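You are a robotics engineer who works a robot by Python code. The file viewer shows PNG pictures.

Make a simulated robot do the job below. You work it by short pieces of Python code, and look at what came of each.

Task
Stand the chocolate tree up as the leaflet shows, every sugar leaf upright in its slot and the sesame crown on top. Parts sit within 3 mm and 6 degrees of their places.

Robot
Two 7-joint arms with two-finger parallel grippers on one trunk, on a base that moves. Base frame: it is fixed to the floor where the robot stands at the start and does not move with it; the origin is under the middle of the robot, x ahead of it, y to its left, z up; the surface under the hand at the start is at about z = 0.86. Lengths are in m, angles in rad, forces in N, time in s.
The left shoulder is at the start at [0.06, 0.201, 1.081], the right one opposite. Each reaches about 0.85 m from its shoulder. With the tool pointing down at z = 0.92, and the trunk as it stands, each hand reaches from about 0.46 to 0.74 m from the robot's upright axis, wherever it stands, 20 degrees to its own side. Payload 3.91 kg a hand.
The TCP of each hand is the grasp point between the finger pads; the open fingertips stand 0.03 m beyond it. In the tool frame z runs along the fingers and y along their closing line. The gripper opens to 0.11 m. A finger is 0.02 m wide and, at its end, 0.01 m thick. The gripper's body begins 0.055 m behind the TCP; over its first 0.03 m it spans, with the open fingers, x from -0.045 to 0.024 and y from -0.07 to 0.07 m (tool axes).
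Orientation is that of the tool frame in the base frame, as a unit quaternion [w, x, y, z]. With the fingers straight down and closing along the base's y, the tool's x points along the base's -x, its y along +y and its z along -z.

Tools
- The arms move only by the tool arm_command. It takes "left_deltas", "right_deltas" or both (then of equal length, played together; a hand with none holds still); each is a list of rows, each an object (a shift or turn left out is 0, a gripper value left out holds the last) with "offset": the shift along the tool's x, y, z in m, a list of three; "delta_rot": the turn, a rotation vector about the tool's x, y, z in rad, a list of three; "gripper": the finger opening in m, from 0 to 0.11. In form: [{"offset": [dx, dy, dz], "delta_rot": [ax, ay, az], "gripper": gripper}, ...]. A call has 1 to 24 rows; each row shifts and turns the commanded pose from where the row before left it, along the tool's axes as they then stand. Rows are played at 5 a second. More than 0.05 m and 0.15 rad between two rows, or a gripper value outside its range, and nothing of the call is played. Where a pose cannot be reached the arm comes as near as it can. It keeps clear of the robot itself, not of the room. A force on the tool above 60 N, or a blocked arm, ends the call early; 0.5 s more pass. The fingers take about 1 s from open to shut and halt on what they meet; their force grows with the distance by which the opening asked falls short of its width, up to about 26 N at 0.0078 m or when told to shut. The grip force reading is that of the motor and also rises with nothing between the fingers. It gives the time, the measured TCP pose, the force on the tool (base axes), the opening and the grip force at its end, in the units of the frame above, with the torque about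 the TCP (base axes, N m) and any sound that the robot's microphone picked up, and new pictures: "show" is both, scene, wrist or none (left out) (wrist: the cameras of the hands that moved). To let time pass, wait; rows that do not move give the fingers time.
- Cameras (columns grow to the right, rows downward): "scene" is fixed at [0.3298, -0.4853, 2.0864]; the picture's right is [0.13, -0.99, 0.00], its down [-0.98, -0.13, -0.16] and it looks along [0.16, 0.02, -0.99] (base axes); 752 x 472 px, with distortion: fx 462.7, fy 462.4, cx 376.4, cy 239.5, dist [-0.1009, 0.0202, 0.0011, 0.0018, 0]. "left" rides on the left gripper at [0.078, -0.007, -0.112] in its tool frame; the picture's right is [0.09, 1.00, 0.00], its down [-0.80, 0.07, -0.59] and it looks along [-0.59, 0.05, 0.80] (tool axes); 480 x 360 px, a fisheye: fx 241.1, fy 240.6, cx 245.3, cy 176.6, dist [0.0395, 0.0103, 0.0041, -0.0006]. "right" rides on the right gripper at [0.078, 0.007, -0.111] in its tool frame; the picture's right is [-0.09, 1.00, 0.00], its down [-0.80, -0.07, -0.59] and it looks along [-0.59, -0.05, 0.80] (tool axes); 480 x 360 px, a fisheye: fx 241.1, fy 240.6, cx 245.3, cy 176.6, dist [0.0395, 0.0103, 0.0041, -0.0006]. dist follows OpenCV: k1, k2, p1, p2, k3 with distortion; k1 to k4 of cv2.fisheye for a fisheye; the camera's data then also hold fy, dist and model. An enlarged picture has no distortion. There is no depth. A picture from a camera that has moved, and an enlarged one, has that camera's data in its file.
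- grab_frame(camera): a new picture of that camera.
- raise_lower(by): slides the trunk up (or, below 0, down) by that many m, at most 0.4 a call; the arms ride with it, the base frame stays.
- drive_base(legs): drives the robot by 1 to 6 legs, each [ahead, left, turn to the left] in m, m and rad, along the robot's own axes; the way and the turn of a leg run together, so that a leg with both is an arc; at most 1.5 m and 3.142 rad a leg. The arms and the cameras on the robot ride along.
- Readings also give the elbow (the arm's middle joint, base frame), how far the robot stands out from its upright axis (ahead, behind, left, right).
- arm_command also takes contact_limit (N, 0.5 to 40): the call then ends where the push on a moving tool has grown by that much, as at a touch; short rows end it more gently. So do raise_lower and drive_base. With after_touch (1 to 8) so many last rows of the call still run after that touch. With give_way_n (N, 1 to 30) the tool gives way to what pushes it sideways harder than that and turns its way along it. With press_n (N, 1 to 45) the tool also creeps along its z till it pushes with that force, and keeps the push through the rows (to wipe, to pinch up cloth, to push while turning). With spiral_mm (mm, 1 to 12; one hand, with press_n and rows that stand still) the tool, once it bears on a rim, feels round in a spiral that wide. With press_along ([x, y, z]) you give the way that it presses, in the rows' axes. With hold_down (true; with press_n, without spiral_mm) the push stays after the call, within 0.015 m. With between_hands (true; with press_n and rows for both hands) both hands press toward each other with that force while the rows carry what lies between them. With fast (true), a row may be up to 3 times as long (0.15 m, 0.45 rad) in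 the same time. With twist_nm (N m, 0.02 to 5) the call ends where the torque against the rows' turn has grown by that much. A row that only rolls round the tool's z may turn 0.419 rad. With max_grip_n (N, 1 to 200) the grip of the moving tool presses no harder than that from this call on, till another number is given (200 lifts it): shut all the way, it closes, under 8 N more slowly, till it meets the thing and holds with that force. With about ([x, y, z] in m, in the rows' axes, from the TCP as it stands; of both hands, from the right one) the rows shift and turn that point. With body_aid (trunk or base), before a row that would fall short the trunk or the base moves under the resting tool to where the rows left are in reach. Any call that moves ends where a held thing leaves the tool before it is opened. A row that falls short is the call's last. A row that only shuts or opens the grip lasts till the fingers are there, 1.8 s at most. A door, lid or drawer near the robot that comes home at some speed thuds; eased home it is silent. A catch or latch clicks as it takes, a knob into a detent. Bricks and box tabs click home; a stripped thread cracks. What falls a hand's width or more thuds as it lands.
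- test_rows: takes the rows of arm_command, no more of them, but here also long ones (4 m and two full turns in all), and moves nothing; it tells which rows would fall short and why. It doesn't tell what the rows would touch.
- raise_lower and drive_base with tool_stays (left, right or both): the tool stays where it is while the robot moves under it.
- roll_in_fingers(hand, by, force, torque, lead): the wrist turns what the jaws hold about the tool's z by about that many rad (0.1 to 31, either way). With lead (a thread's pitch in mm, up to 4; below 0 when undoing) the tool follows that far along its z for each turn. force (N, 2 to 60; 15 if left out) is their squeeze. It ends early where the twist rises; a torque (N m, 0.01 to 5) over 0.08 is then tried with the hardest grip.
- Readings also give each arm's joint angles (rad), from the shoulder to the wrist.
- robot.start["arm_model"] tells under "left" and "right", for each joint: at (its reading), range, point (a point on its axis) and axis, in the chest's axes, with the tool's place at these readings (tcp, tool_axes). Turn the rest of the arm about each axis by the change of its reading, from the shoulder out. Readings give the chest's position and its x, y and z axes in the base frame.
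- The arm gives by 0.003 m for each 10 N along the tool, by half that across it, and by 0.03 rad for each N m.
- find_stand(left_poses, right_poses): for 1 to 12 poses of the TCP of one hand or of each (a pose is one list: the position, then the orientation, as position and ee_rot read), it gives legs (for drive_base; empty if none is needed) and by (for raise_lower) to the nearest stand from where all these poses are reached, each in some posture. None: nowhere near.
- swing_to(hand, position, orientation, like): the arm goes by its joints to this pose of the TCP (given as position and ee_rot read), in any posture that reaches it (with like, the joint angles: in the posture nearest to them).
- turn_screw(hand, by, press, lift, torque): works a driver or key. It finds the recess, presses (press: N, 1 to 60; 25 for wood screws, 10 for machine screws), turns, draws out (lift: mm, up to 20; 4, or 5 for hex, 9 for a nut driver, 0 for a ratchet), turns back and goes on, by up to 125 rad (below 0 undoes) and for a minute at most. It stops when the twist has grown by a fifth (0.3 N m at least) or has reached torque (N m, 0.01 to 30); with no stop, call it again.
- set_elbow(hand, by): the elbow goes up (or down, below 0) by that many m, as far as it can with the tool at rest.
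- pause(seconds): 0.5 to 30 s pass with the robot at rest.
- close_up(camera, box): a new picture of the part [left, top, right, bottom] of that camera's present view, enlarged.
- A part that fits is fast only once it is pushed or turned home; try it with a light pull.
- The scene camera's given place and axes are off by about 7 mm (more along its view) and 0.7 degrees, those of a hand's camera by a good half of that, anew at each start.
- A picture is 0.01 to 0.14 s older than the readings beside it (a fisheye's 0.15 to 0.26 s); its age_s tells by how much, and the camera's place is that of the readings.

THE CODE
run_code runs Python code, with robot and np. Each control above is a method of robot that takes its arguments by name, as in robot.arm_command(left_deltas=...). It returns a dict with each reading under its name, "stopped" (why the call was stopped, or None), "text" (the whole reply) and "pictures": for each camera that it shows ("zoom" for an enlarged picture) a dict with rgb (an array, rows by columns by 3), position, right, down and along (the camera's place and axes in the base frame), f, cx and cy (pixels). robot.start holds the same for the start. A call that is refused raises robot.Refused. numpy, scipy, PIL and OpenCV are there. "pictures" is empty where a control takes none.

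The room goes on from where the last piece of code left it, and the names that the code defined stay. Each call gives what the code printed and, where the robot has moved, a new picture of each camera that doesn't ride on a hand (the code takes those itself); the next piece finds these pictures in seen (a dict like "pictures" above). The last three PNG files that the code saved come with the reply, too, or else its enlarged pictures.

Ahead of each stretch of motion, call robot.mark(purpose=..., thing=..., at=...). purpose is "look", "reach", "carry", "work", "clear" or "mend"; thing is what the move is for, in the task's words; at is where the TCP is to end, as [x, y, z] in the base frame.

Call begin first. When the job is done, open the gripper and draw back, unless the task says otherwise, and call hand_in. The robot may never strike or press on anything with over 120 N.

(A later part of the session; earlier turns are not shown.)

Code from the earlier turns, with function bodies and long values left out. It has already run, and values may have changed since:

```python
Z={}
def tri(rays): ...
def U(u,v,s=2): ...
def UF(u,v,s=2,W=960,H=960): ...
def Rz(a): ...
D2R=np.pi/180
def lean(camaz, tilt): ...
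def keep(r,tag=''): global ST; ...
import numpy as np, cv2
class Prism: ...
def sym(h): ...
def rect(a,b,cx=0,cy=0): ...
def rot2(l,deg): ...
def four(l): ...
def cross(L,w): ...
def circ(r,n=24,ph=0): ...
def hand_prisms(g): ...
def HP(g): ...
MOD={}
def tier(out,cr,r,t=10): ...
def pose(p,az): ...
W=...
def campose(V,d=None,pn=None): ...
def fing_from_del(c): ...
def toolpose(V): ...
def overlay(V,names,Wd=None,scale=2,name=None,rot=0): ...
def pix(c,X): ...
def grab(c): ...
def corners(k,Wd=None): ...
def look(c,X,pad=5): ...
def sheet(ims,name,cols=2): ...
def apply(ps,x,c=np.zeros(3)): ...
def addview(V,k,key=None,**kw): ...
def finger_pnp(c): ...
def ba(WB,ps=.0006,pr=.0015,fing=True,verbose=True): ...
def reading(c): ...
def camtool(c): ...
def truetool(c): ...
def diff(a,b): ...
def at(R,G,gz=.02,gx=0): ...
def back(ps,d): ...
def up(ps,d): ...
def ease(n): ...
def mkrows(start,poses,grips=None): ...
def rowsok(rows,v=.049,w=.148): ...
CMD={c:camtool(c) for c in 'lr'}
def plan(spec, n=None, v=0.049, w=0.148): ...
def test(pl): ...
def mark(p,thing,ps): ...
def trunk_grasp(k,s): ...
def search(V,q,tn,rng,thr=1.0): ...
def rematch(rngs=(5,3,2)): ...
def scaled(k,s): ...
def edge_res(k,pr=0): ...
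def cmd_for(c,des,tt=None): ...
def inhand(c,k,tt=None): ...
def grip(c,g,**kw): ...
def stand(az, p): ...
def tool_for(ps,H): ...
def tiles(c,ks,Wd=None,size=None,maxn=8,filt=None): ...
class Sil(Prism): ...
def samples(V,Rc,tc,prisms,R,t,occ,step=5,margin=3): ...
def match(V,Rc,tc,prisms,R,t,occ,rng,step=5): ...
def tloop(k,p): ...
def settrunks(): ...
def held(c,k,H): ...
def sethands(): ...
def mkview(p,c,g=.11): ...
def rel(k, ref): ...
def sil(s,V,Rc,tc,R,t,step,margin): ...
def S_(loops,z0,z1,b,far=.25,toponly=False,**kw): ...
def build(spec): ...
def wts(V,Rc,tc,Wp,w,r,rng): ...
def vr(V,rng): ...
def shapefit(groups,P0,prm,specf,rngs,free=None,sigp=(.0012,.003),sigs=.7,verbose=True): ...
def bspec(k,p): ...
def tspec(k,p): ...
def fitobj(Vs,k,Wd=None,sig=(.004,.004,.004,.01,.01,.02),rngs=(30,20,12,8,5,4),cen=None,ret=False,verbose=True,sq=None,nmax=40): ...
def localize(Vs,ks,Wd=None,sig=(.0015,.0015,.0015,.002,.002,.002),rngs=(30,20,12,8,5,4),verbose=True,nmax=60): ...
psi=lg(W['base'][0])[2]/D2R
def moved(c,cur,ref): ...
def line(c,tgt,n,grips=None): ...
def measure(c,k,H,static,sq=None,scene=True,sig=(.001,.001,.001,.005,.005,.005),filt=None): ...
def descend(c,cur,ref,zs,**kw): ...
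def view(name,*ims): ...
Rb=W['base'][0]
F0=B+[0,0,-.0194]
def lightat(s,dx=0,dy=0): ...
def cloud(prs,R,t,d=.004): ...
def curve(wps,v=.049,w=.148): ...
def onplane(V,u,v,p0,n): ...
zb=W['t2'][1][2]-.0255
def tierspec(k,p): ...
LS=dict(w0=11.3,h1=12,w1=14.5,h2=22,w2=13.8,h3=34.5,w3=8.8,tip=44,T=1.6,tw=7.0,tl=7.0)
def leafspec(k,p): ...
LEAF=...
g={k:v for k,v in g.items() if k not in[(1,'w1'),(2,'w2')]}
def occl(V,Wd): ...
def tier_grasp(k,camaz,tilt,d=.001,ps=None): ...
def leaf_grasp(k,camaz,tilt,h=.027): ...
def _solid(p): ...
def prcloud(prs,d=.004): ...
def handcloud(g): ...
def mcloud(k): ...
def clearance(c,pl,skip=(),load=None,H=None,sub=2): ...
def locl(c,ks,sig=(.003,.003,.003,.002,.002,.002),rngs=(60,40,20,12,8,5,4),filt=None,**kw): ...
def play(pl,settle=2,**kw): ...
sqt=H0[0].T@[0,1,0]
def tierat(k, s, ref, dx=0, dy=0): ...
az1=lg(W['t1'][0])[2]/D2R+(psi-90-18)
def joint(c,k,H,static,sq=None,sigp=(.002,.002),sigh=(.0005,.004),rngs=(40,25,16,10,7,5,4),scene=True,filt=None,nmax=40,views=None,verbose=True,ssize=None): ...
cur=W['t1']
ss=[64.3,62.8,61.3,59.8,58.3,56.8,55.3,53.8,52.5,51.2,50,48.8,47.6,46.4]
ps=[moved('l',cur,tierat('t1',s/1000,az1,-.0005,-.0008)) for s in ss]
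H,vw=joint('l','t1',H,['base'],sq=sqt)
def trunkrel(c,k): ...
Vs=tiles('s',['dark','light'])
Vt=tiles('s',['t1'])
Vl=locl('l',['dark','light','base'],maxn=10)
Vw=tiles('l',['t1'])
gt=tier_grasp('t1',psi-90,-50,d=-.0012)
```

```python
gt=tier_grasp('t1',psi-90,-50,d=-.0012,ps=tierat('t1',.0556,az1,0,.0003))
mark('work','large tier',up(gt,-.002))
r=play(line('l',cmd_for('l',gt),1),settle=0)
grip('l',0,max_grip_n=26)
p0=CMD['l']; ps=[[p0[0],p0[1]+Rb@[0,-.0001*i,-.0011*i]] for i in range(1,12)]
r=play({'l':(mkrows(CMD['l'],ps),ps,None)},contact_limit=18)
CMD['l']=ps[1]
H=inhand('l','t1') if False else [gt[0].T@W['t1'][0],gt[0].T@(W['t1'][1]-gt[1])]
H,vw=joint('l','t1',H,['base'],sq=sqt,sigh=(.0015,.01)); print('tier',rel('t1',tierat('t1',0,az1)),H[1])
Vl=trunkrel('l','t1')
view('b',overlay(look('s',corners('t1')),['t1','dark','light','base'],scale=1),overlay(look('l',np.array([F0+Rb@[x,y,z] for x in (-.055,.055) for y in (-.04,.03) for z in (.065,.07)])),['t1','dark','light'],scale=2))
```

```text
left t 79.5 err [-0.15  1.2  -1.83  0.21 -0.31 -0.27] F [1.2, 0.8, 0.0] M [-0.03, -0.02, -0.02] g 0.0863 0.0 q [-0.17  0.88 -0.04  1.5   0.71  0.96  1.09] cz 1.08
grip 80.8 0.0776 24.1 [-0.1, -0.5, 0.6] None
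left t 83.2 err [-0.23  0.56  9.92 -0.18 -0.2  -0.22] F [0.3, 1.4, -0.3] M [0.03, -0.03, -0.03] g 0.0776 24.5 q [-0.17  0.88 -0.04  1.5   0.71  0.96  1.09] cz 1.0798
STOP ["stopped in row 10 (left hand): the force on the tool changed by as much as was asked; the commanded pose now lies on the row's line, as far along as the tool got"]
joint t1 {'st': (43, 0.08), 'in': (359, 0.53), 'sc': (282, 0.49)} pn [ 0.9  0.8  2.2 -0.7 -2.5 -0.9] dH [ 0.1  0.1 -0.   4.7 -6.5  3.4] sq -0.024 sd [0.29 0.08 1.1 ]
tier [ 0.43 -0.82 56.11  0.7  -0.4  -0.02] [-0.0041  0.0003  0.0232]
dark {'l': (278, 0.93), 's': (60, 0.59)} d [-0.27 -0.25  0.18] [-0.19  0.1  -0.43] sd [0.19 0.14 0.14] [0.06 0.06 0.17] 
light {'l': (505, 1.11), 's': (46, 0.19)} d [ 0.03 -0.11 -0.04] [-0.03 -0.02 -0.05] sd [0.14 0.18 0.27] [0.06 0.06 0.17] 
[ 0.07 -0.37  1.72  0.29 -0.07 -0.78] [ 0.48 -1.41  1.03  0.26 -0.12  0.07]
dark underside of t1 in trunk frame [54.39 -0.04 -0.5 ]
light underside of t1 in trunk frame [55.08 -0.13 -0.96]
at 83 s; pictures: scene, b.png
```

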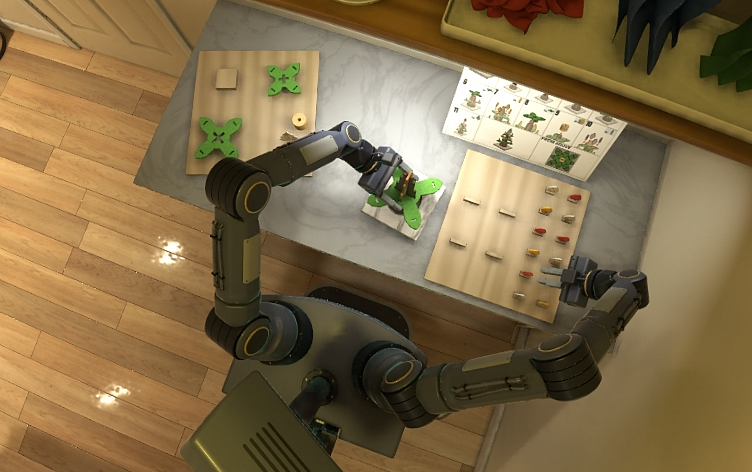

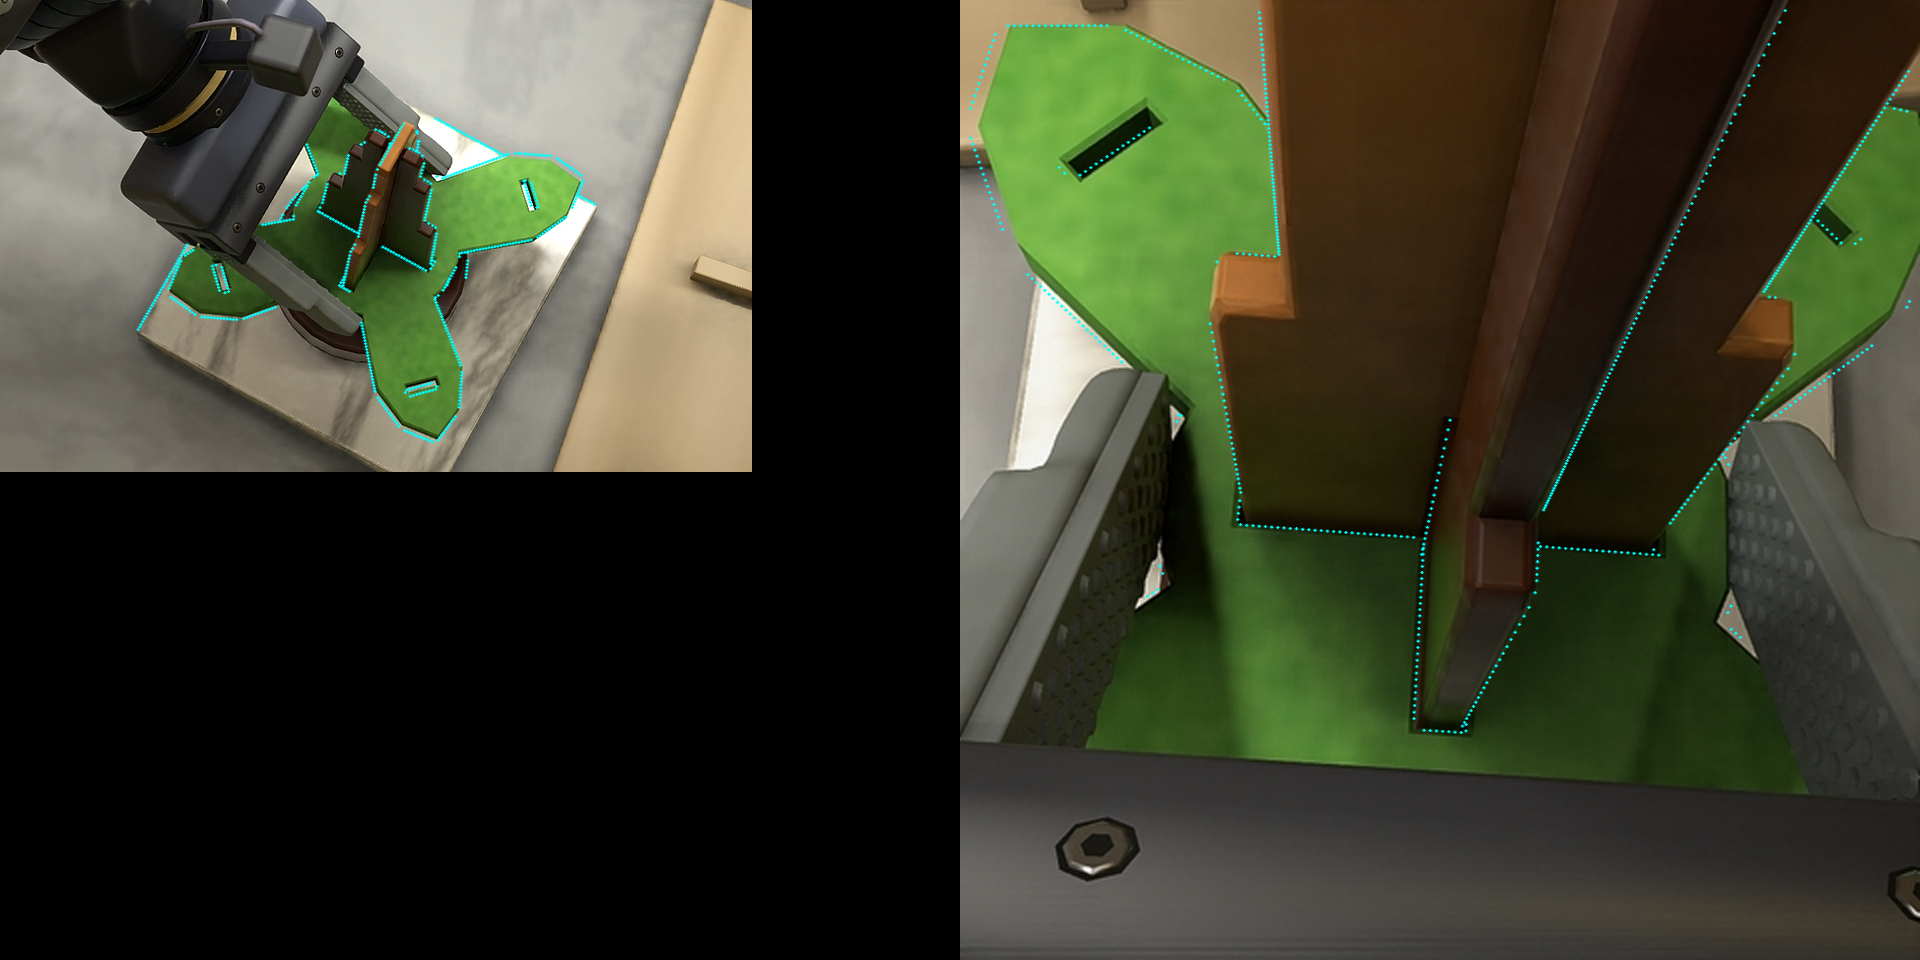

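```python
mark('clear','large tier',back(CMD['l'],.06))
grip('l',.094)
W['dark']=stand(180+psi,F0); W['light']=lightat(0); W['t1']=tierat('t1',.054,az1)
grab('r'); grab('s'); sethands()
near=['r4','y3','w4','y4','y2','w3','r2','r3']
Vr=locl('r',near,sig=(.003,.003,.003,.002,.002,.002),maxn=12)
Vs=tiles('s',list(LEAF))
for k in LEAF:
    W[k]=fitobj(Vs+(Vr if k in near else []),k,sig=(.0007,.0007,.0002,.002,.02,.02),cen=np.zeros(3),rngs=(16,10,7,5,4),nmax=20)
localize(Vr,near,rngs=(10,7,5,4))
print('off',diff(truetool('r'),back(leaf_grasp('r4',270,35),.045)))
sheet([overlay(V,near,scale=1,rot=2) for V in Vr],'a',4)
```

```text
grip 84.0 0.0945 0.1 [-0.9, 0.0, 0.2] None
loc r n 986 med 0.43 pn [ 3.6  -3.48 -2.29  0.    0.66 -0.11] sd [0.14 0.18 0.22 1.63 0.97 0.56]
w1 {'s': (18, 0.19)} d [-0.62  0.41 -0.03] [-0.02 -0.79 -0.2 ] sd [0.24 0.17 0.2 ] [0.11 0.39 0.59] 
r1 {'s': (20, 0.25)} d [-0.8   0.87 -0.05] [-0.01 -0.6   0.01] sd [0.2  0.16 0.2 ] [0.11 0.35 0.52] 
y1 {'s': (18, 0.22)} d [-0.71  0.54 -0.03] [-0.01 -0.77 -0.21] sd [0.18 0.15 0.2 ] [0.11 0.32 0.5 ] 
w2 {'s': (19, 0.21)} d [-0.8   0.74 -0.04] [-0.02 -0.46 -0.34] sd [0.21 0.18 0.2 ] [0.11 0.37 0.52] 
r2 {'s': (14, 0.31), 'r': (80, 0.41)} d [-0.46 -0.93  0.2 ] [ 0.04 -0.41 -0.05] sd [0.11 0.11 0.13] [0.11 0.21 0.26] 
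r3 {'s': (18, 0.32), 'r': (128, 0.41)} d [-0.42 -0.53  0.31] [ 0.06 -0.48 -0.08] sd [0.09 0.07 0.1 ] [0.11 0.18 0.22] 
y2 {'s': (13, 0.31), 'r': (92, 0.43)} d [-0.32 -1.06  0.13] [ 0.02 -0.27 -0.09] sd [0.09 0.16 0.16] [0.11 0.19 0.23] 
w3 {'s': (18, 0.38), 'r': (133, 0.72)} d [-0.19 -0.58  0.17] [ 0.03 -0.48  0.2 ] sd [0.11 0.12 0.13] [0.11 0.18 0.24] 
r4 {'s': (14, 1.16), 'r': (179, 0.34)} d [-0.05 -1.42 -0.07] [ 0.02 -0.19  0.17] sd [0.1  0.37 0.2 ] [0.11 0.19 0.3 ] 
y3 {'r': (164, 0.27)} d [0.1  0.13 0.02] [-0.   -0.18  0.02] sd [0.07 0.6  0.2 ] [0.11 0.14 0.21] 
w4 {'s': (15, 0.72), 'r': (101, 1.18)} d [-0.4   0.9  -0.07] [-0.01 -0.23  0.93] sd [0.13 0.23 0.17] [0.11 0.22 0.3 ] 
y4 {'s': (17, 0.82), 'r': (127, 0.51)} d [-0.36  0.77 -0.35] [-0.01 -0.12  0.44] sd [0.1  0.17 0.13] [0.11 0.17 0.2 ] 
loc r n 985 med 0.39 pn [ 3.58 -3.34 -2.15 -1.64  0.87 -0.11] sd [0.15 0.18 0.22 1.64 0.97 0.59]
off [-0.07 -3.28 -1.22 -0.16  0.08  0.24]
at 84 s; pictures: scene, a.png
```

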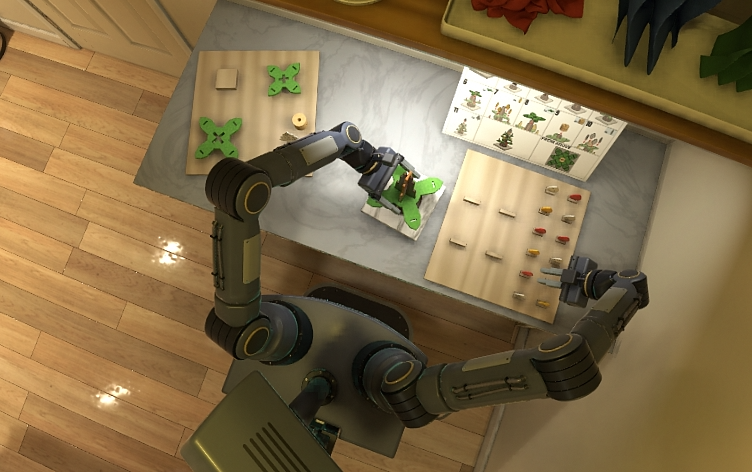

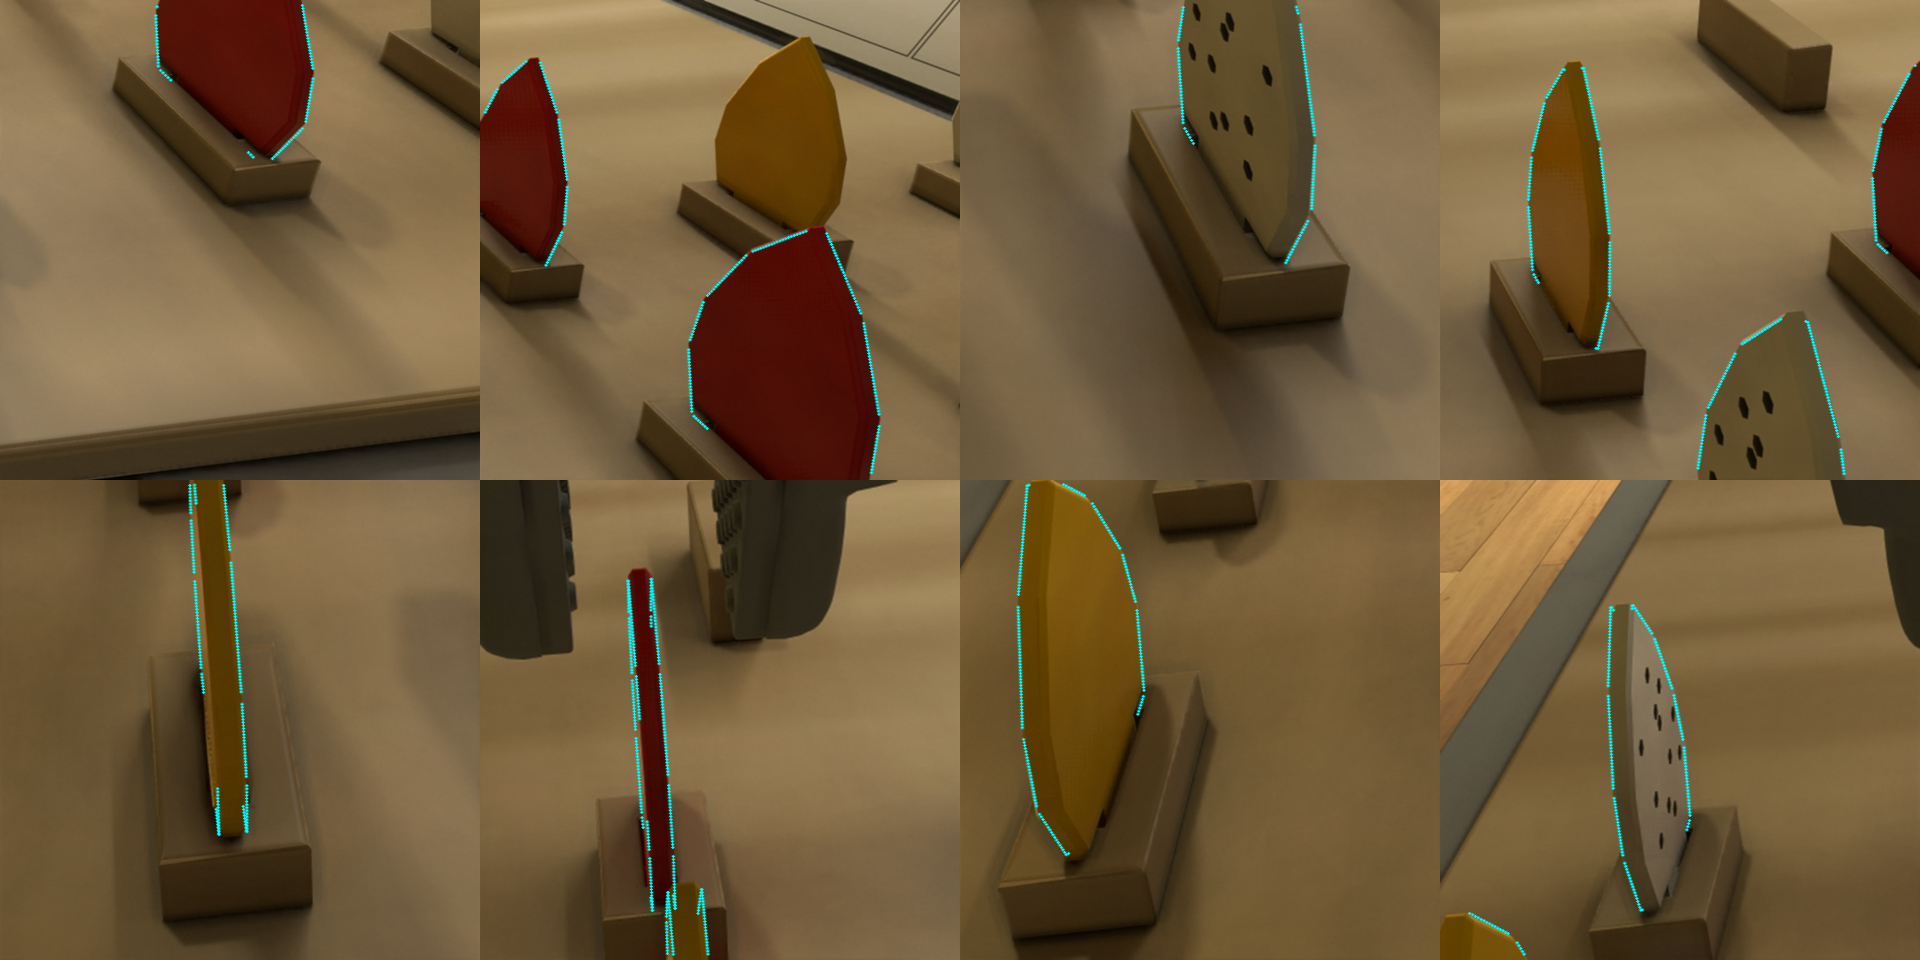

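```python
def setgrid(u0,v0,z0,yaw=0):
    for k,(i,j) in LEAF.items():
        if k in DONE: continue
        W[k]=stand(180+yaw,np.array([u0,v0,z0])+Rz(yaw*D2R)@[-.06*i,-.065*j,0]); W['h'+k]=[Rz(yaw*D2R),W[k][1].copy()]
DONE=set(); setgrid(.8697,-.734,zb+.008)
Vs0=[mkview(Z['s_leaves'],'s')]; Vs0[0]['hands']={}
res_=[]
for k in LEAF:
    ps=fitobj(Vs+Vs0,k,sig=(.002,.002,1e-5,1e-5,1e-5,1e-5),cen=np.zeros(3),rngs=(16,10,7,5,4),verbose=False); res_.append((ps[1]-W[k][1])*1e3)
res_=np.array(res_); print(res_.round(2)[:,:2].tolist()); m=res_.mean(0)/1e3
rows_=np.array([LEAF[k][0] for k in LEAF]); yaw=-np.polyfit(rows_*60.,res_[:,1],1)[0]; print(m,yaw/D2R)
setgrid(.8697+m[0],-.734+m[1]+yaw*.15,zb+.008,yaw/D2R)
localize(Vr,near,rngs=(20,10,7,5,4),sig=(.003,.003,.003,.004,.004,.004))
for k in ['r2','r3','y2','w3','w4','y4']: g[(10,k)]=Vr
g={k:v for k,v in g.items() if k[0] in(0,1,10)}
Pl=shapefit(g,{key:W[key[1]] for key in g},LS,leafspec,(14,10,8,6,5,4),free=['w0','h1','w1','h2','w2','h3','w3','tip','T'],sigp=(.0005,.003))
for k in LEAF: MOD[k]=MOD['w1']
localize(Vr,near,rngs=(10,7,5,4),sig=(.003,.003,.003,.004,.004,.004))
print('off',diff(truetool('r'),back(leaf_grasp('r4',270,35),.045)))
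sheet([overlay(V,near,scale=1,rot=2) for V in Vr],'a',4)
```

```text
[[-0.78, 0.66], [-0.68, 0.44], [-0.76, 0.36], [-0.7, 0.37], [-0.87, 0.23], [-0.81, 0.23], [-0.8, 0.31], [-0.76, 0.47], [-0.95, 0.19], [-0.79, 0.79], [-0.76, -0.29], [-0.71, -0.39]]
[-0.0008  0.0003 -0.    ] 0.10705146370596497
loc r n 996 med 0.35 pn [ 3.17 -2.89 -2.73  2.23  2.24  1.4 ] sd [0.15 0.25 0.3  2.3  1.06 0.58]
(0, 'w1') 36 med 0.30 [ 0.5 -0.6  0.4  0.   0.4 -0.2]
(0, 'r1') 38 med 0.26 [ 0.3 -0.7  0.3  0.4  0.4 -0.1]
(0, 'y1') 34 med 0.16 [ 0.4 -0.5  0.3  0.1  0.1 -0.1]
(0, 'w2') 36 med 0.37 [ 0.3 -0.7  0.3  0.3  0.2 -0.2]
(1, 'r1') 12 med 0.46 [-0.3 -0.8  0.5  0.6 -0.4 -0.1]
(1, 'y1') 25 med 0.23 [-0.1 -0.7  0.6  0.3  0.3 -0.2]
(1, 'w2') 29 med 0.34 [-0.3 -0.7  0.6  0.3  0.3 -0.8]
(10, 'r2') 81 med 0.18 [-0.  -0.  -0.4  0.7  0.3 -0.1]
(10, 'r3') 130 med 0.14 [-0.  -0.1 -0.3 -1.9 -1.4 -0.5]
(10, 'y2') 92 med 0.17 [-0.1 -0.  -0.2  0.2  0.6  0.3]
(10, 'w3') 135 med 0.23 [-0.1 -0.2 -0.1  0.1 -0.3  0.8]
(10, 'w4') 101 med 0.25 [ 0.   0.  -0.   0.3 -1.2 -1. ]
(10, 'y4') 129 med 0.32 [ 0.  -0.1 -0.2  0.3 -0.3  2. ]
{'w0': 11.16, 'h1': 12.12, 'w1': 14.83, 'h2': 22.1, 'w2': 13.94, 'h3': 35.12, 'w3': 8.05, 'tip': 44.15, 'T': 1.42, 'tw': 7.0, 'tl': 7.0}
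loc r n 990 med 0.34 pn [ 3.03 -2.76 -2.35  1.53  1.37  1.08] sd [0.15 0.24 0.29 2.28 1.05 0.58]
off [ 0.03 -4.39 -1.08  0.02  0.11  0.31]
at 84 s; pictures: a.png
```

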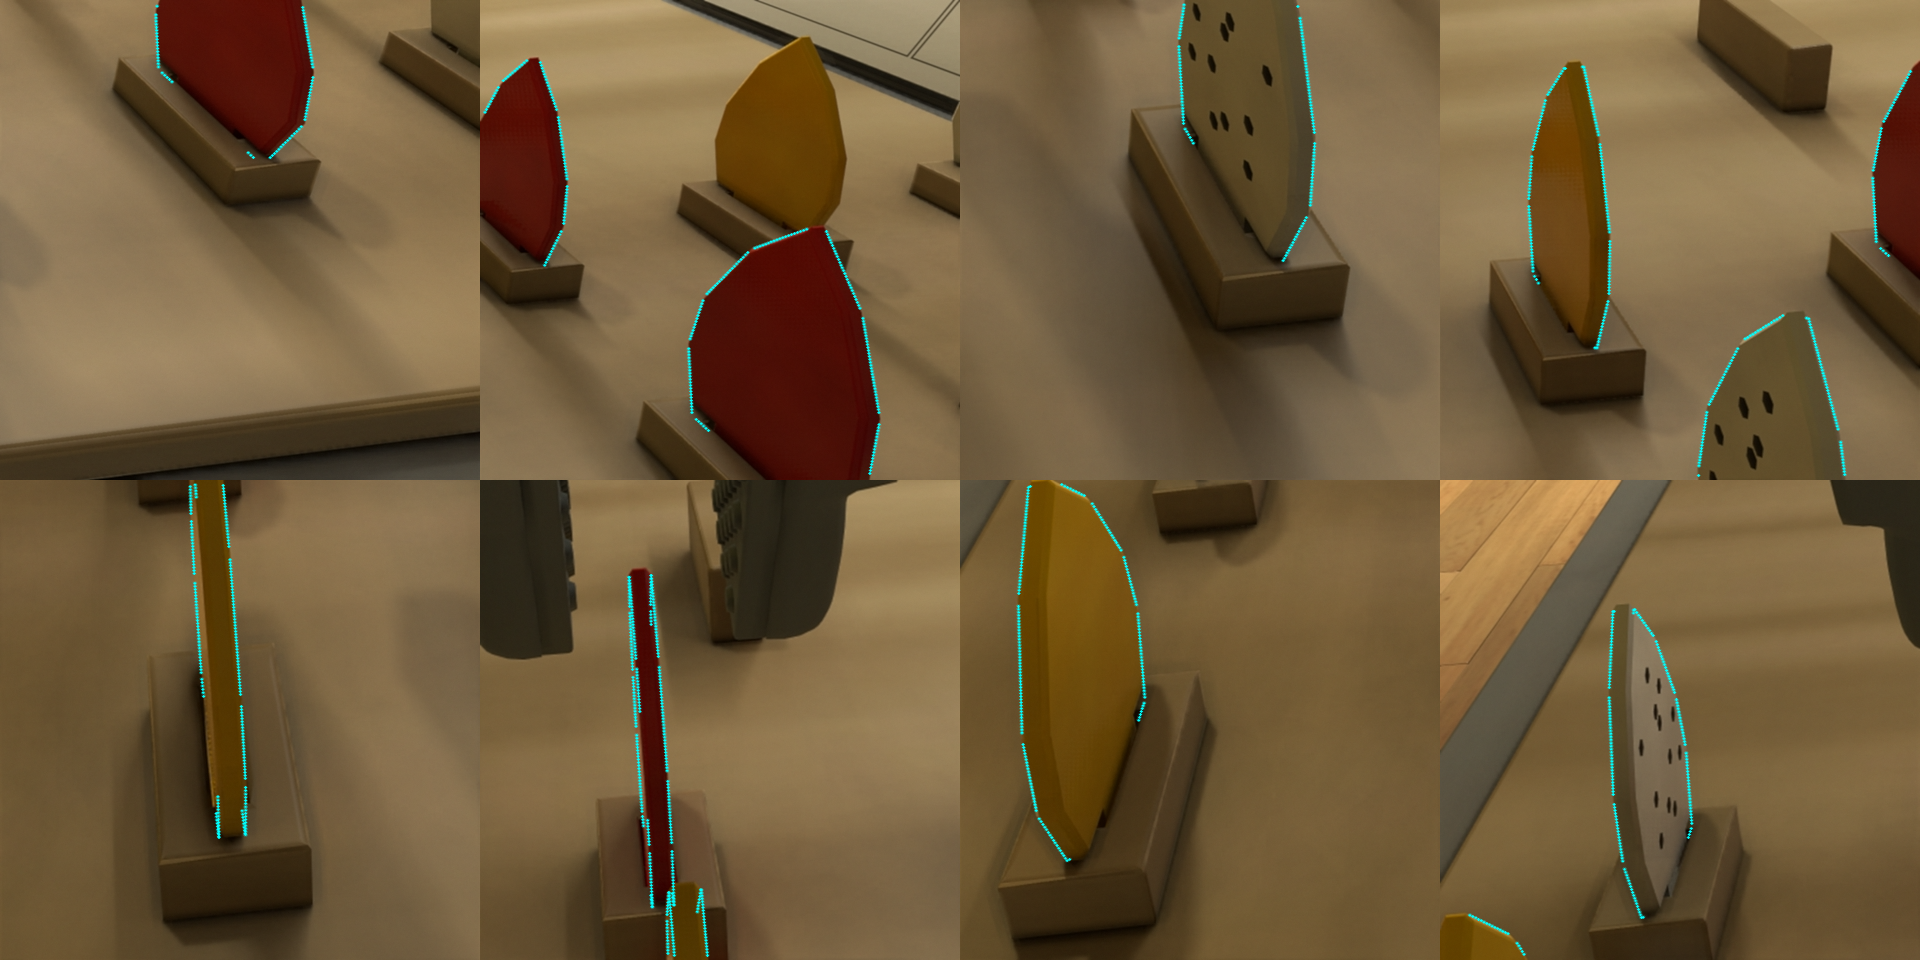

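```python
def vray(V,u,v):
    Rc,tc=campose(V); d=Rc@np.array([(u-V['cx'])/V['f'],(v-V['cy'])/V['f'],1]); return tc,d/np.linalg.norm(d)
Vs2=mkview(Z['s_t2'],'s'); Vs2['hands']={}; Vlc=mkview(Z['l1_crown'],'l'); Vlc['hands']={}
cp={'tip':((1158,413),(236,280)),'R1':((1243,455),(486,378)),'R2':((1295,483),(639,452)),'R3':((1333,511),(756,521)),'L3':((1079,507),(281,608)),'L2':((1088,481),(244,524)),'L1':((1109,458),(222,427)),'hb':((1278,601),(718,731)),'hbl':((1166,600),(520,767)),'ht':((1272,586),(673,688))}
CP={}
for n,(a,b) in cp.items():
    CP[n],e=tri([vray(Vs2,*U(*a)),vray(Vlc,*UF(*b))]); print(n,CP[n],round(e[0]*1e3,2))
Z_=np.array([0,0,1.])
for z in (.89,.895,.9,.905):
    a=onplane(Vs2,*U(1300,283),Z_*z,Z_); b=onplane(Vlc,*UF(722,243),Z_*z,Z_); print(z,a,b,np.linalg.norm(onplane(Vs2,*U(1221,283),Z_*z,Z_)-onplane(Vs2,*U(1380,283),Z_*z,Z_))/2)
print(onplane(Vs2,*U(1321,405),Z_*zb,Z_))
```

```text
tip [ 0.7617 -0.0212  0.9529] 0.39
R1 [ 0.766  -0.0364  0.93  ] 0.01
R2 [ 0.7689 -0.0449  0.9119] 0.08
R3 [ 0.7703 -0.0511  0.8954] 0.02
L3 [0.7508 0.0078 0.8945] 0.13
L2 [0.7528 0.0023 0.9114] 0.16
L1 [ 0.7546 -0.0069  0.9303] 0.08
hb [ 0.7523 -0.0383  0.8675] 0.03
hbl [ 0.7439 -0.012   0.8665] 0.55
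ht [ 0.752  -0.0389  0.8791] 0.21
0.89 [ 0.8236 -0.0208  0.89  ] [ 0.8259 -0.0137  0.89  ] 0.019531715808231414
0.895 [ 0.822  -0.0224  0.895 ] [ 0.8217 -0.0189  0.895 ] 0.01945007821768012
0.9 [ 0.8203 -0.024   0.9   ] [ 0.8174 -0.0241  0.9   ] 0.01936844062712885
0.905 [ 0.8186 -0.0256  0.905 ] [ 0.8132 -0.0293  0.905 ] 0.019286803036577545
[ 0.8039 -0.0293  0.8652]
at 84 s; pictures: none, as the robot has not moved
```

```python
cc=(CP['L3']+CP['R3']+CP['L2']+CP['R2']+CP['L1']+CP['R1'])/6; cc[2]=.895
dv=CP['L3']-CP['R3']+CP['L2']-CP['R2']; caz=np.degrees(np.arctan2(dv[1],dv[0]))+90; W['crown']=stand(caz,cc); print(caz,cc)
Rk,tk=W['crown']
for uv in [(234,287),(356,355),(480,388),(493,432),(634,462),(628,510),(751,531),(727,568),(625,607),(540,622),(362,628),(281,608),(329,556),(244,524),(287,463),(222,427),(258,368)]:
    print(uv,((onplane(Vlc,*UF(*uv),tk+Rk[:,2]*.0015,Rk[:,2])-tk)@Rk*1e3).round(1))
CS=dict(hb=-8,wb=19,w0=31,n1h=14.5,n1w=17,h1=17,w1=25,n2h=32,n2w=11,h2=35.3,w2=16,n3h=46,n3w=5.5,tip=58,T=1.5)
def crownspec(k,p): return [dict(loops=[sym([(p['hb'],p['wb']),(0,p['w0']),(p['n1h'],p['n1w']),(p['h1'],p['w1']),(p['n2h'],p['n2w']),(p['h2'],p['w2']),(p['n3h'],p['n3w']),(p['tip'],0)])],z0=-p['T'],z1=p['T'],b=.45)]
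MOD['crown']=build(crownspec('crown',CS))
KS=dict(r=19.4,h=33,ri=4.6)
def capspec(k,p): return [dict(loops=[circ(p['r'],48),circ(p['ri'],16)],z0=-p['h'],z1=0,b=.5,far=.004)]
MOD['cap']=build(capspec('cap',KS)); W['cap']=[np.eye(3),np.array([.8205,-.0237,.899])]
g2=tier_grasp('t2',17,-42,d=-.0008); gr=leaf_grasp('r4',270,35); tg=cmd_for('r',gr)
pl=plan({'l':([back(CMD['l'],.075),at(lean(-45,-45),[.73,-.05,1.03]),up(back(g2,.04),.035),back(g2,.035)],.080,(.3,.7))},v=.047,w=.14)
test(pl); clearance('l',pl)
pr=plan({'r':([tg],None)},n=4); clearance('r',pr)
```

```text
198.55438271829644 [ 0.7606 -0.0215  0.895 ]
(234, 287) [58.8 -0.7  1.5]
(356, 355) [44.4 -6.1  1.5]
(480, 388) [ 35.2 -15.5   1.5]
(493, 432) [ 27.  -12.4   1.5]
(634, 462) [ 17.1 -24.5   1.5]
(628, 510) [  8.2 -18.8   1.5]
(751, 531) [ -0.1 -30.4   1.5]
(727, 568) [ -6.6 -23.8   1.5]
(625, 607) [-10.8  -7.9   1.5]
(540, 622) [-10.8   3.3   1.5]
(362, 628) [-5.7 23.5  1.5]
(281, 608) [ 1.  29.8  1.5]
(329, 556) [ 9.3 18.6  1.5]
(244, 524) [18.  23.8  1.5]
(287, 463) [27.7 12.5  1.5]
(222, 427) [35.9 15.2  1.5]
(258, 368) [44.9  5.2  1.5]
22 rows: every row is in reach
l 22 t1:6 t1:8 t1:24 t1:41 - - - - - - - - - - - - - - - t2:43 t2:23 t2:16
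r 4 r4:15 r4:5 r4:5 r4:5
at 84 s; pictures: scene
```

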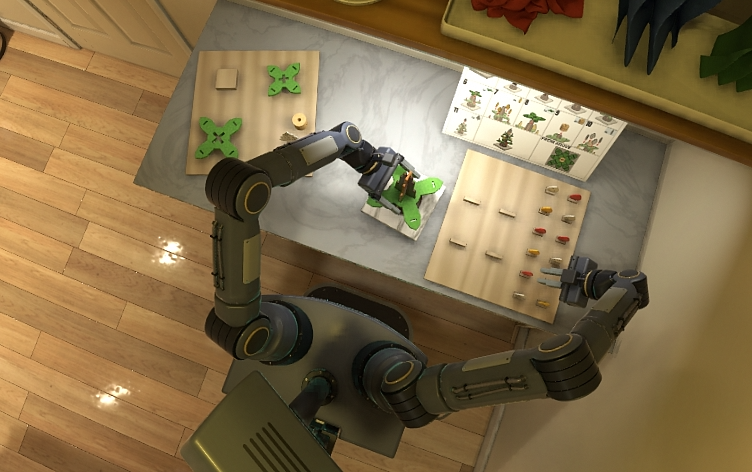

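```python
CS=dict(hb=-10.8,wb=6,hc=-6.1,wc=23.7,h0=.4,w0=30.2,n1h=8.8,n1w=18.7,h1=17.5,w1=24.2,n2h=27.3,n2w=12.4,h2=35.5,w2=15.4,n3h=44.6,n3w=5.7,tip=58.5,T=1.5)
def crownspec(k,p): return [dict(loops=[sym([(p['hb'],p['wb']),(p['hc'],p['wc']),(p['h0'],p['w0']),(p['n1h'],p['n1w']),(p['h1'],p['w1']),(p['n2h'],p['n2w']),(p['h2'],p['w2']),(p['n3h'],p['n3w']),(p['tip'],0)])],z0=-p['T'],z1=p['T'],b=.45)]
MOD['crown']=build(crownspec('crown',CS))
mark('clear','large tier',back(g2,.035))
r=play(pl)
def nearleaves(k,n=7):
    ks=[j for j in LEAF if j not in DONE]; return sorted(ks,key=lambda j:np.linalg.norm(W[j][1]-W[k][1]))[:n]
def locleaves(k): return locl('r',nearleaves(k),sig=(.003,.003,.003,.003,.003,.003),maxn=10)
Vr=locleaves('r4'); tg=cmd_for('r',gr); print(diff(tg,CMD['r']))
mark('reach','red sugar leaf',gr)
r=play(plan({'r':([tg],None)},n=3))
Vr=locleaves('r4'); print('off',diff(truetool('r'),gr)); H0=inhand('r','r4'); print(H0[1])
view('a',overlay(look('r',corners('r4'),pad=25),nearleaves('r4'),rot=2))
Vs=tiles('s',['dark','light'])
for j in ['dark','light']: W[j]=fitobj(Vs,j,sig=(.0005,.0005,.0003,.01,.01,.005),cen=np.zeros(3),rngs=(20,12,8,5,4))
print(rel('dark',stand(180+psi,F0)),rel('light',lightat(0)))
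Vt=tiles('s',['t1']); W['t1']=fitobj(Vt,'t1',sig=(.001,.001,.0005,.004,.004,.01),rngs=(20,12,8,5,4)); print(rel('t1',tierat('t1',0,az1)))
W['base0']=W['base']; MOD['base0']=MOD['base']; b=fitobj(tiles('s',['base']),'base',Wd={k:v for k,v in W.items() if k!='base0'},sig=(.002,.002,.0001,.0001,.0001,.01),rngs=(12,8,5,4)); W.pop('base0')
overlay(look('s',corners('t1')),['t1','dark','light','base'],name='b')
```

```text
left t 88.9 err [ 0.02  0.36  0.89  0.29 -0.45 -0.16] F [1.0, 0.5, 0.0] M [-0.02, 0.0, 0.0] g 0.0803 0.0 q [ 0.39  0.41 -0.41  1.96  2.02  0.26  0.7 ] cz 1.0817
loc r n 899 med 0.35 pn [ 2.07 -1.03 -2.33  0.09  1.11 -0.4 ] sd [0.16 0.22 0.28 2.07 1.18 0.57]
[  0.06  29.09 -36.14   0.1   -0.07  -0.31]
right t 90.0 err [-2.4  -1.5  -0.68 -0.12  0.24  0.56] F [0.3, 0.4, -0.4] M [0.01, -0.02, 0.0] g 0.0158 0.2 q [ 0.6   0.65 -0.17  1.44  0.3   1.26 -2.44] cz 1.0817
loc r n 1106 med 0.47 pn [ 2.67 -0.93 -0.75 -1.95 -0.04  0.89] sd [0.1  0.13 0.2  1.84 1.   0.47]
off [ 0.74  0.23 -0.69 -0.14  0.16  0.31]
[0.0152 0.0006 0.0435]
dark {'s': (72, 0.19)} d [ 0.08 -0.5   0.02] [-0.02  0.06 -0.05] sd [0.33 0.15 0.3 ] [0.06 0.1  0.21] 
light {'s': (53, 0.13)} d [ 0.18 -0.33 -0.  ] [ 0.11 -0.08  0.2 ] sd [0.41 0.18 0.3 ] [0.05 0.15 0.18] 
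[ 0.16 -0.48  0.02 -0.03  0.05 -0.05] [ 0.24 -0.3  -0.    0.12 -0.06  0.2 ]
t1 {'s': (652, 0.66)} d [ 0.33 -0.22  0.22] [ 0.02  0.02 -0.09] sd [0.13 0.07 0.46] [0.21 0.19 0.06] 
[ 0.36 -0.16 54.22  0.01  0.02 -0.09]
base {'s': (185, 0.23)} d [-0.03 -0.08  0.  ] [0.   0.   0.01] sd [0.09 0.05 0.1 ] [0.01 0.01 0.06]
at 90 s; pictures: scene, a.png, b.png
```

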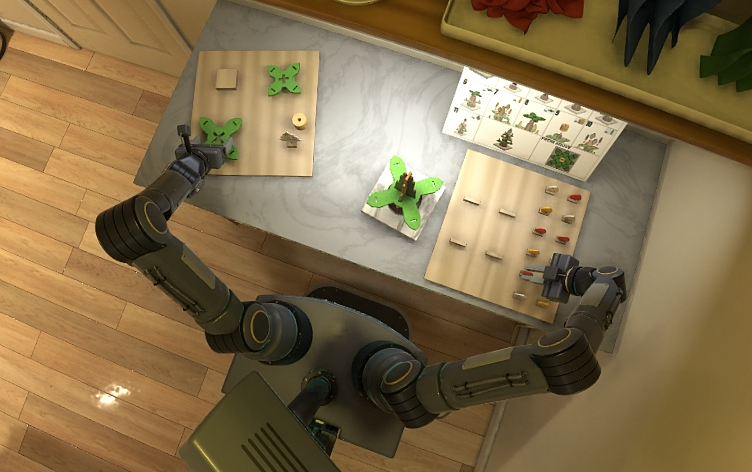

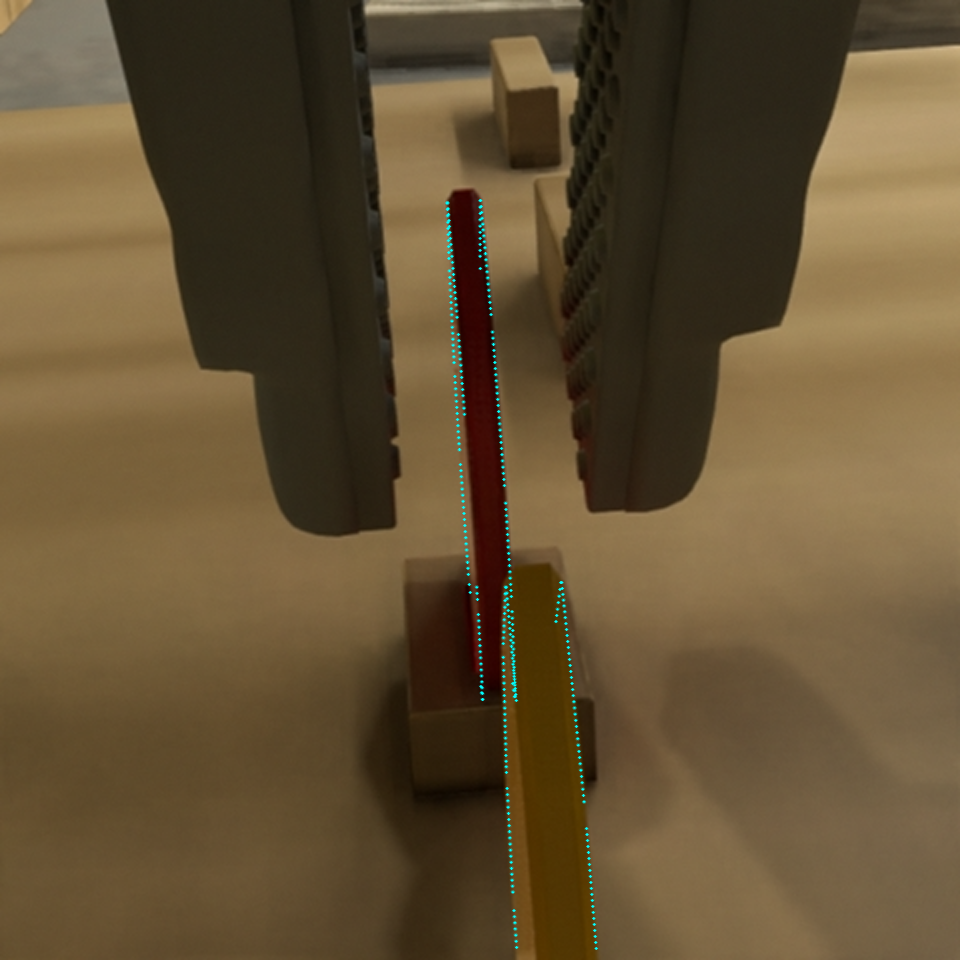

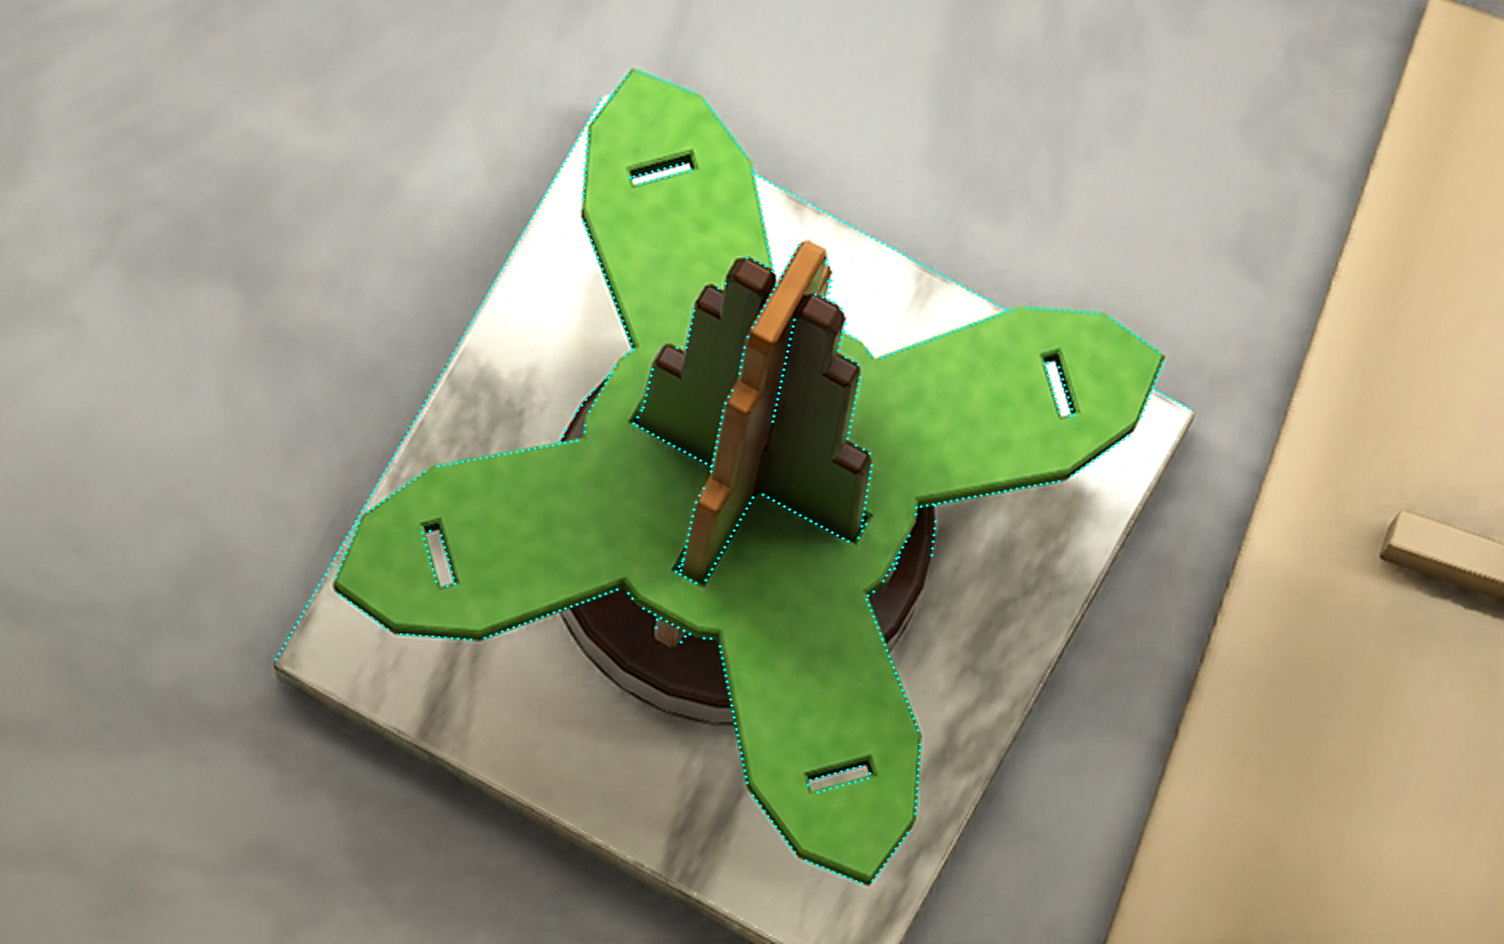

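```python
import inspect
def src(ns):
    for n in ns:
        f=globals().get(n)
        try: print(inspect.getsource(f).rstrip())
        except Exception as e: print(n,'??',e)
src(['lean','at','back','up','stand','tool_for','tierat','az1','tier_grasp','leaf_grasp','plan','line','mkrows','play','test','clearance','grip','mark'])
```

```text
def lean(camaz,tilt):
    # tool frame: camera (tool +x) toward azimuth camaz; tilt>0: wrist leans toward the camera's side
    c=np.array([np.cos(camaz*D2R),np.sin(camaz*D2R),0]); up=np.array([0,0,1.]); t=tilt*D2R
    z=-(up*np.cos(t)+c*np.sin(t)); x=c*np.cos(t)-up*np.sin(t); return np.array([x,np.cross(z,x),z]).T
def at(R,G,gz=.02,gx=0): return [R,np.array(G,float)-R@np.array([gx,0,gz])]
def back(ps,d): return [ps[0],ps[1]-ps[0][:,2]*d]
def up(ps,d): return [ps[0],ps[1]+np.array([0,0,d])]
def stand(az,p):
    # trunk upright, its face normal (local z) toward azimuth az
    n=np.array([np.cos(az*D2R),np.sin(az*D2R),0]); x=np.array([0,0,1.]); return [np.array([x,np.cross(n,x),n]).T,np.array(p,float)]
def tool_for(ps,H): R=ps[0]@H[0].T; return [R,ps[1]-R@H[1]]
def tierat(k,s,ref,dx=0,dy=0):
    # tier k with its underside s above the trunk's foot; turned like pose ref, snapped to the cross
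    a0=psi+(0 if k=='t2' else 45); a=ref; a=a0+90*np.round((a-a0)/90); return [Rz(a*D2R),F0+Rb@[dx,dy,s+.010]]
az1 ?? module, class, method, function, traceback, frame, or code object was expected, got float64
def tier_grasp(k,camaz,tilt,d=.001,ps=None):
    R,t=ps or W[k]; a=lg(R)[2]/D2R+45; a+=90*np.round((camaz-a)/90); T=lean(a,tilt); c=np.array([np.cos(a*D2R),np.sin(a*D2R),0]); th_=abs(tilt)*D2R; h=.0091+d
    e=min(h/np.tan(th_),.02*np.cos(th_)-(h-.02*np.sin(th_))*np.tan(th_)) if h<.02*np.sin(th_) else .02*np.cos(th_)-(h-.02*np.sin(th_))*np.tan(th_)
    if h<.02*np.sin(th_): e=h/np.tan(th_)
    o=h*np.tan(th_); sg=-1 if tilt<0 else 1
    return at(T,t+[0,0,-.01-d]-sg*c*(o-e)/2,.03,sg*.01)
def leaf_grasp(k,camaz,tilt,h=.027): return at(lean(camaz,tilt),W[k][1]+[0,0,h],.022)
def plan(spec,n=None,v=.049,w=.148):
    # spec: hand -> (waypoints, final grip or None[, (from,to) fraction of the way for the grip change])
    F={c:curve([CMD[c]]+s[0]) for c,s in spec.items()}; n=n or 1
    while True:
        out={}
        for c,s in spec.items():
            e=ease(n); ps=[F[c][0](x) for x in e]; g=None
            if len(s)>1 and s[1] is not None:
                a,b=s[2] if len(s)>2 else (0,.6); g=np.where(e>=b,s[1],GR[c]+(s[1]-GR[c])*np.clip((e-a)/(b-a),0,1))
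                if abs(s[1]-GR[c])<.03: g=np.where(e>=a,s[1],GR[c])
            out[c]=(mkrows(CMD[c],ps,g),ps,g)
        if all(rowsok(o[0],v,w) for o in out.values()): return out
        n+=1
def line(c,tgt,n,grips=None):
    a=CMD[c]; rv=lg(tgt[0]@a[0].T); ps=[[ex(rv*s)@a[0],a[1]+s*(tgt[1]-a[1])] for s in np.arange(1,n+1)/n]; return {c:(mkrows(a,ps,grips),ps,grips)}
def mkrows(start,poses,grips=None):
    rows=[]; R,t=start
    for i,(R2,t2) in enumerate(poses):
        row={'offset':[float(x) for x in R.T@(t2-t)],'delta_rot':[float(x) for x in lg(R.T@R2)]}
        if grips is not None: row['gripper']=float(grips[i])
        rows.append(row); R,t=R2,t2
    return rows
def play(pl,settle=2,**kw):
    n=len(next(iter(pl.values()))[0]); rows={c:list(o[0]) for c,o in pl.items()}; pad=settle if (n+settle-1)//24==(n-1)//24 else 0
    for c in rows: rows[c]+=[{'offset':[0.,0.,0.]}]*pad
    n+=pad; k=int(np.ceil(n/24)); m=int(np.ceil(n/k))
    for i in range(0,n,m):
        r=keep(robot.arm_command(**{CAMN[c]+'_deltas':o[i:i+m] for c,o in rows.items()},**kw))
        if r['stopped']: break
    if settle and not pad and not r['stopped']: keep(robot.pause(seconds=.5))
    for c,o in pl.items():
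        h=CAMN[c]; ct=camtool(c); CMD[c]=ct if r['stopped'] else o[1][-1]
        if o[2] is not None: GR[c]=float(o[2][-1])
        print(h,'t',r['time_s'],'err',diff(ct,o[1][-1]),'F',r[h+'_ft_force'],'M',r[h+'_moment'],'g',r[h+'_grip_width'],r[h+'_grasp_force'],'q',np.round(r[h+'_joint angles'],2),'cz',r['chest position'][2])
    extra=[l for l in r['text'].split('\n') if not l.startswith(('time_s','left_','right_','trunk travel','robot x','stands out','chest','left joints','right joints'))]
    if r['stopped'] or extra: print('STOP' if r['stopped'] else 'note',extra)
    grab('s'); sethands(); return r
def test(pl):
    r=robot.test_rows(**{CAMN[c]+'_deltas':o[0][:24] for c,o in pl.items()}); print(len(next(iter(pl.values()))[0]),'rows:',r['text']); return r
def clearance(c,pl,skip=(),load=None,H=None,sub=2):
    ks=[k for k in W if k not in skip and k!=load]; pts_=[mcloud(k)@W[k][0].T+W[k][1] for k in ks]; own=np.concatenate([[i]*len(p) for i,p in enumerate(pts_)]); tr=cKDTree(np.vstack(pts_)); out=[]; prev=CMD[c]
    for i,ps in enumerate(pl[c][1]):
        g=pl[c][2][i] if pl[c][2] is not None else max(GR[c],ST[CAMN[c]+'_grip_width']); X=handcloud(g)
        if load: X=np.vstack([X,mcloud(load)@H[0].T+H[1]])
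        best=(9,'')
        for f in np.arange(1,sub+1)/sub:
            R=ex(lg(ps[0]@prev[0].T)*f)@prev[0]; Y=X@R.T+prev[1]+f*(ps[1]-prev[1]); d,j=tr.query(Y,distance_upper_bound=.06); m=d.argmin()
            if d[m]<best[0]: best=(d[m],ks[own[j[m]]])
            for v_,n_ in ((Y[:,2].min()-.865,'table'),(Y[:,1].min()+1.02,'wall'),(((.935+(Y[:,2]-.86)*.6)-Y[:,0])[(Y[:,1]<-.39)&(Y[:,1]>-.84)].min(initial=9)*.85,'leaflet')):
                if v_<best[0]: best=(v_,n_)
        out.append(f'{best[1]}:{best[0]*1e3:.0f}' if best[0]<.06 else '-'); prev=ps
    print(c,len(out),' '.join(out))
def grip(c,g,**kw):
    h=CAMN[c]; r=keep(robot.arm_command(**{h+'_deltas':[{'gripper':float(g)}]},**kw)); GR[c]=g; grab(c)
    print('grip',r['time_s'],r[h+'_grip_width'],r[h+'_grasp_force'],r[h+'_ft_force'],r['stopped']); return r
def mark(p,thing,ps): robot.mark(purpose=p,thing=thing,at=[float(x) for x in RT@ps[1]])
at 90 s; pictures: none, as the robot has not moved
```

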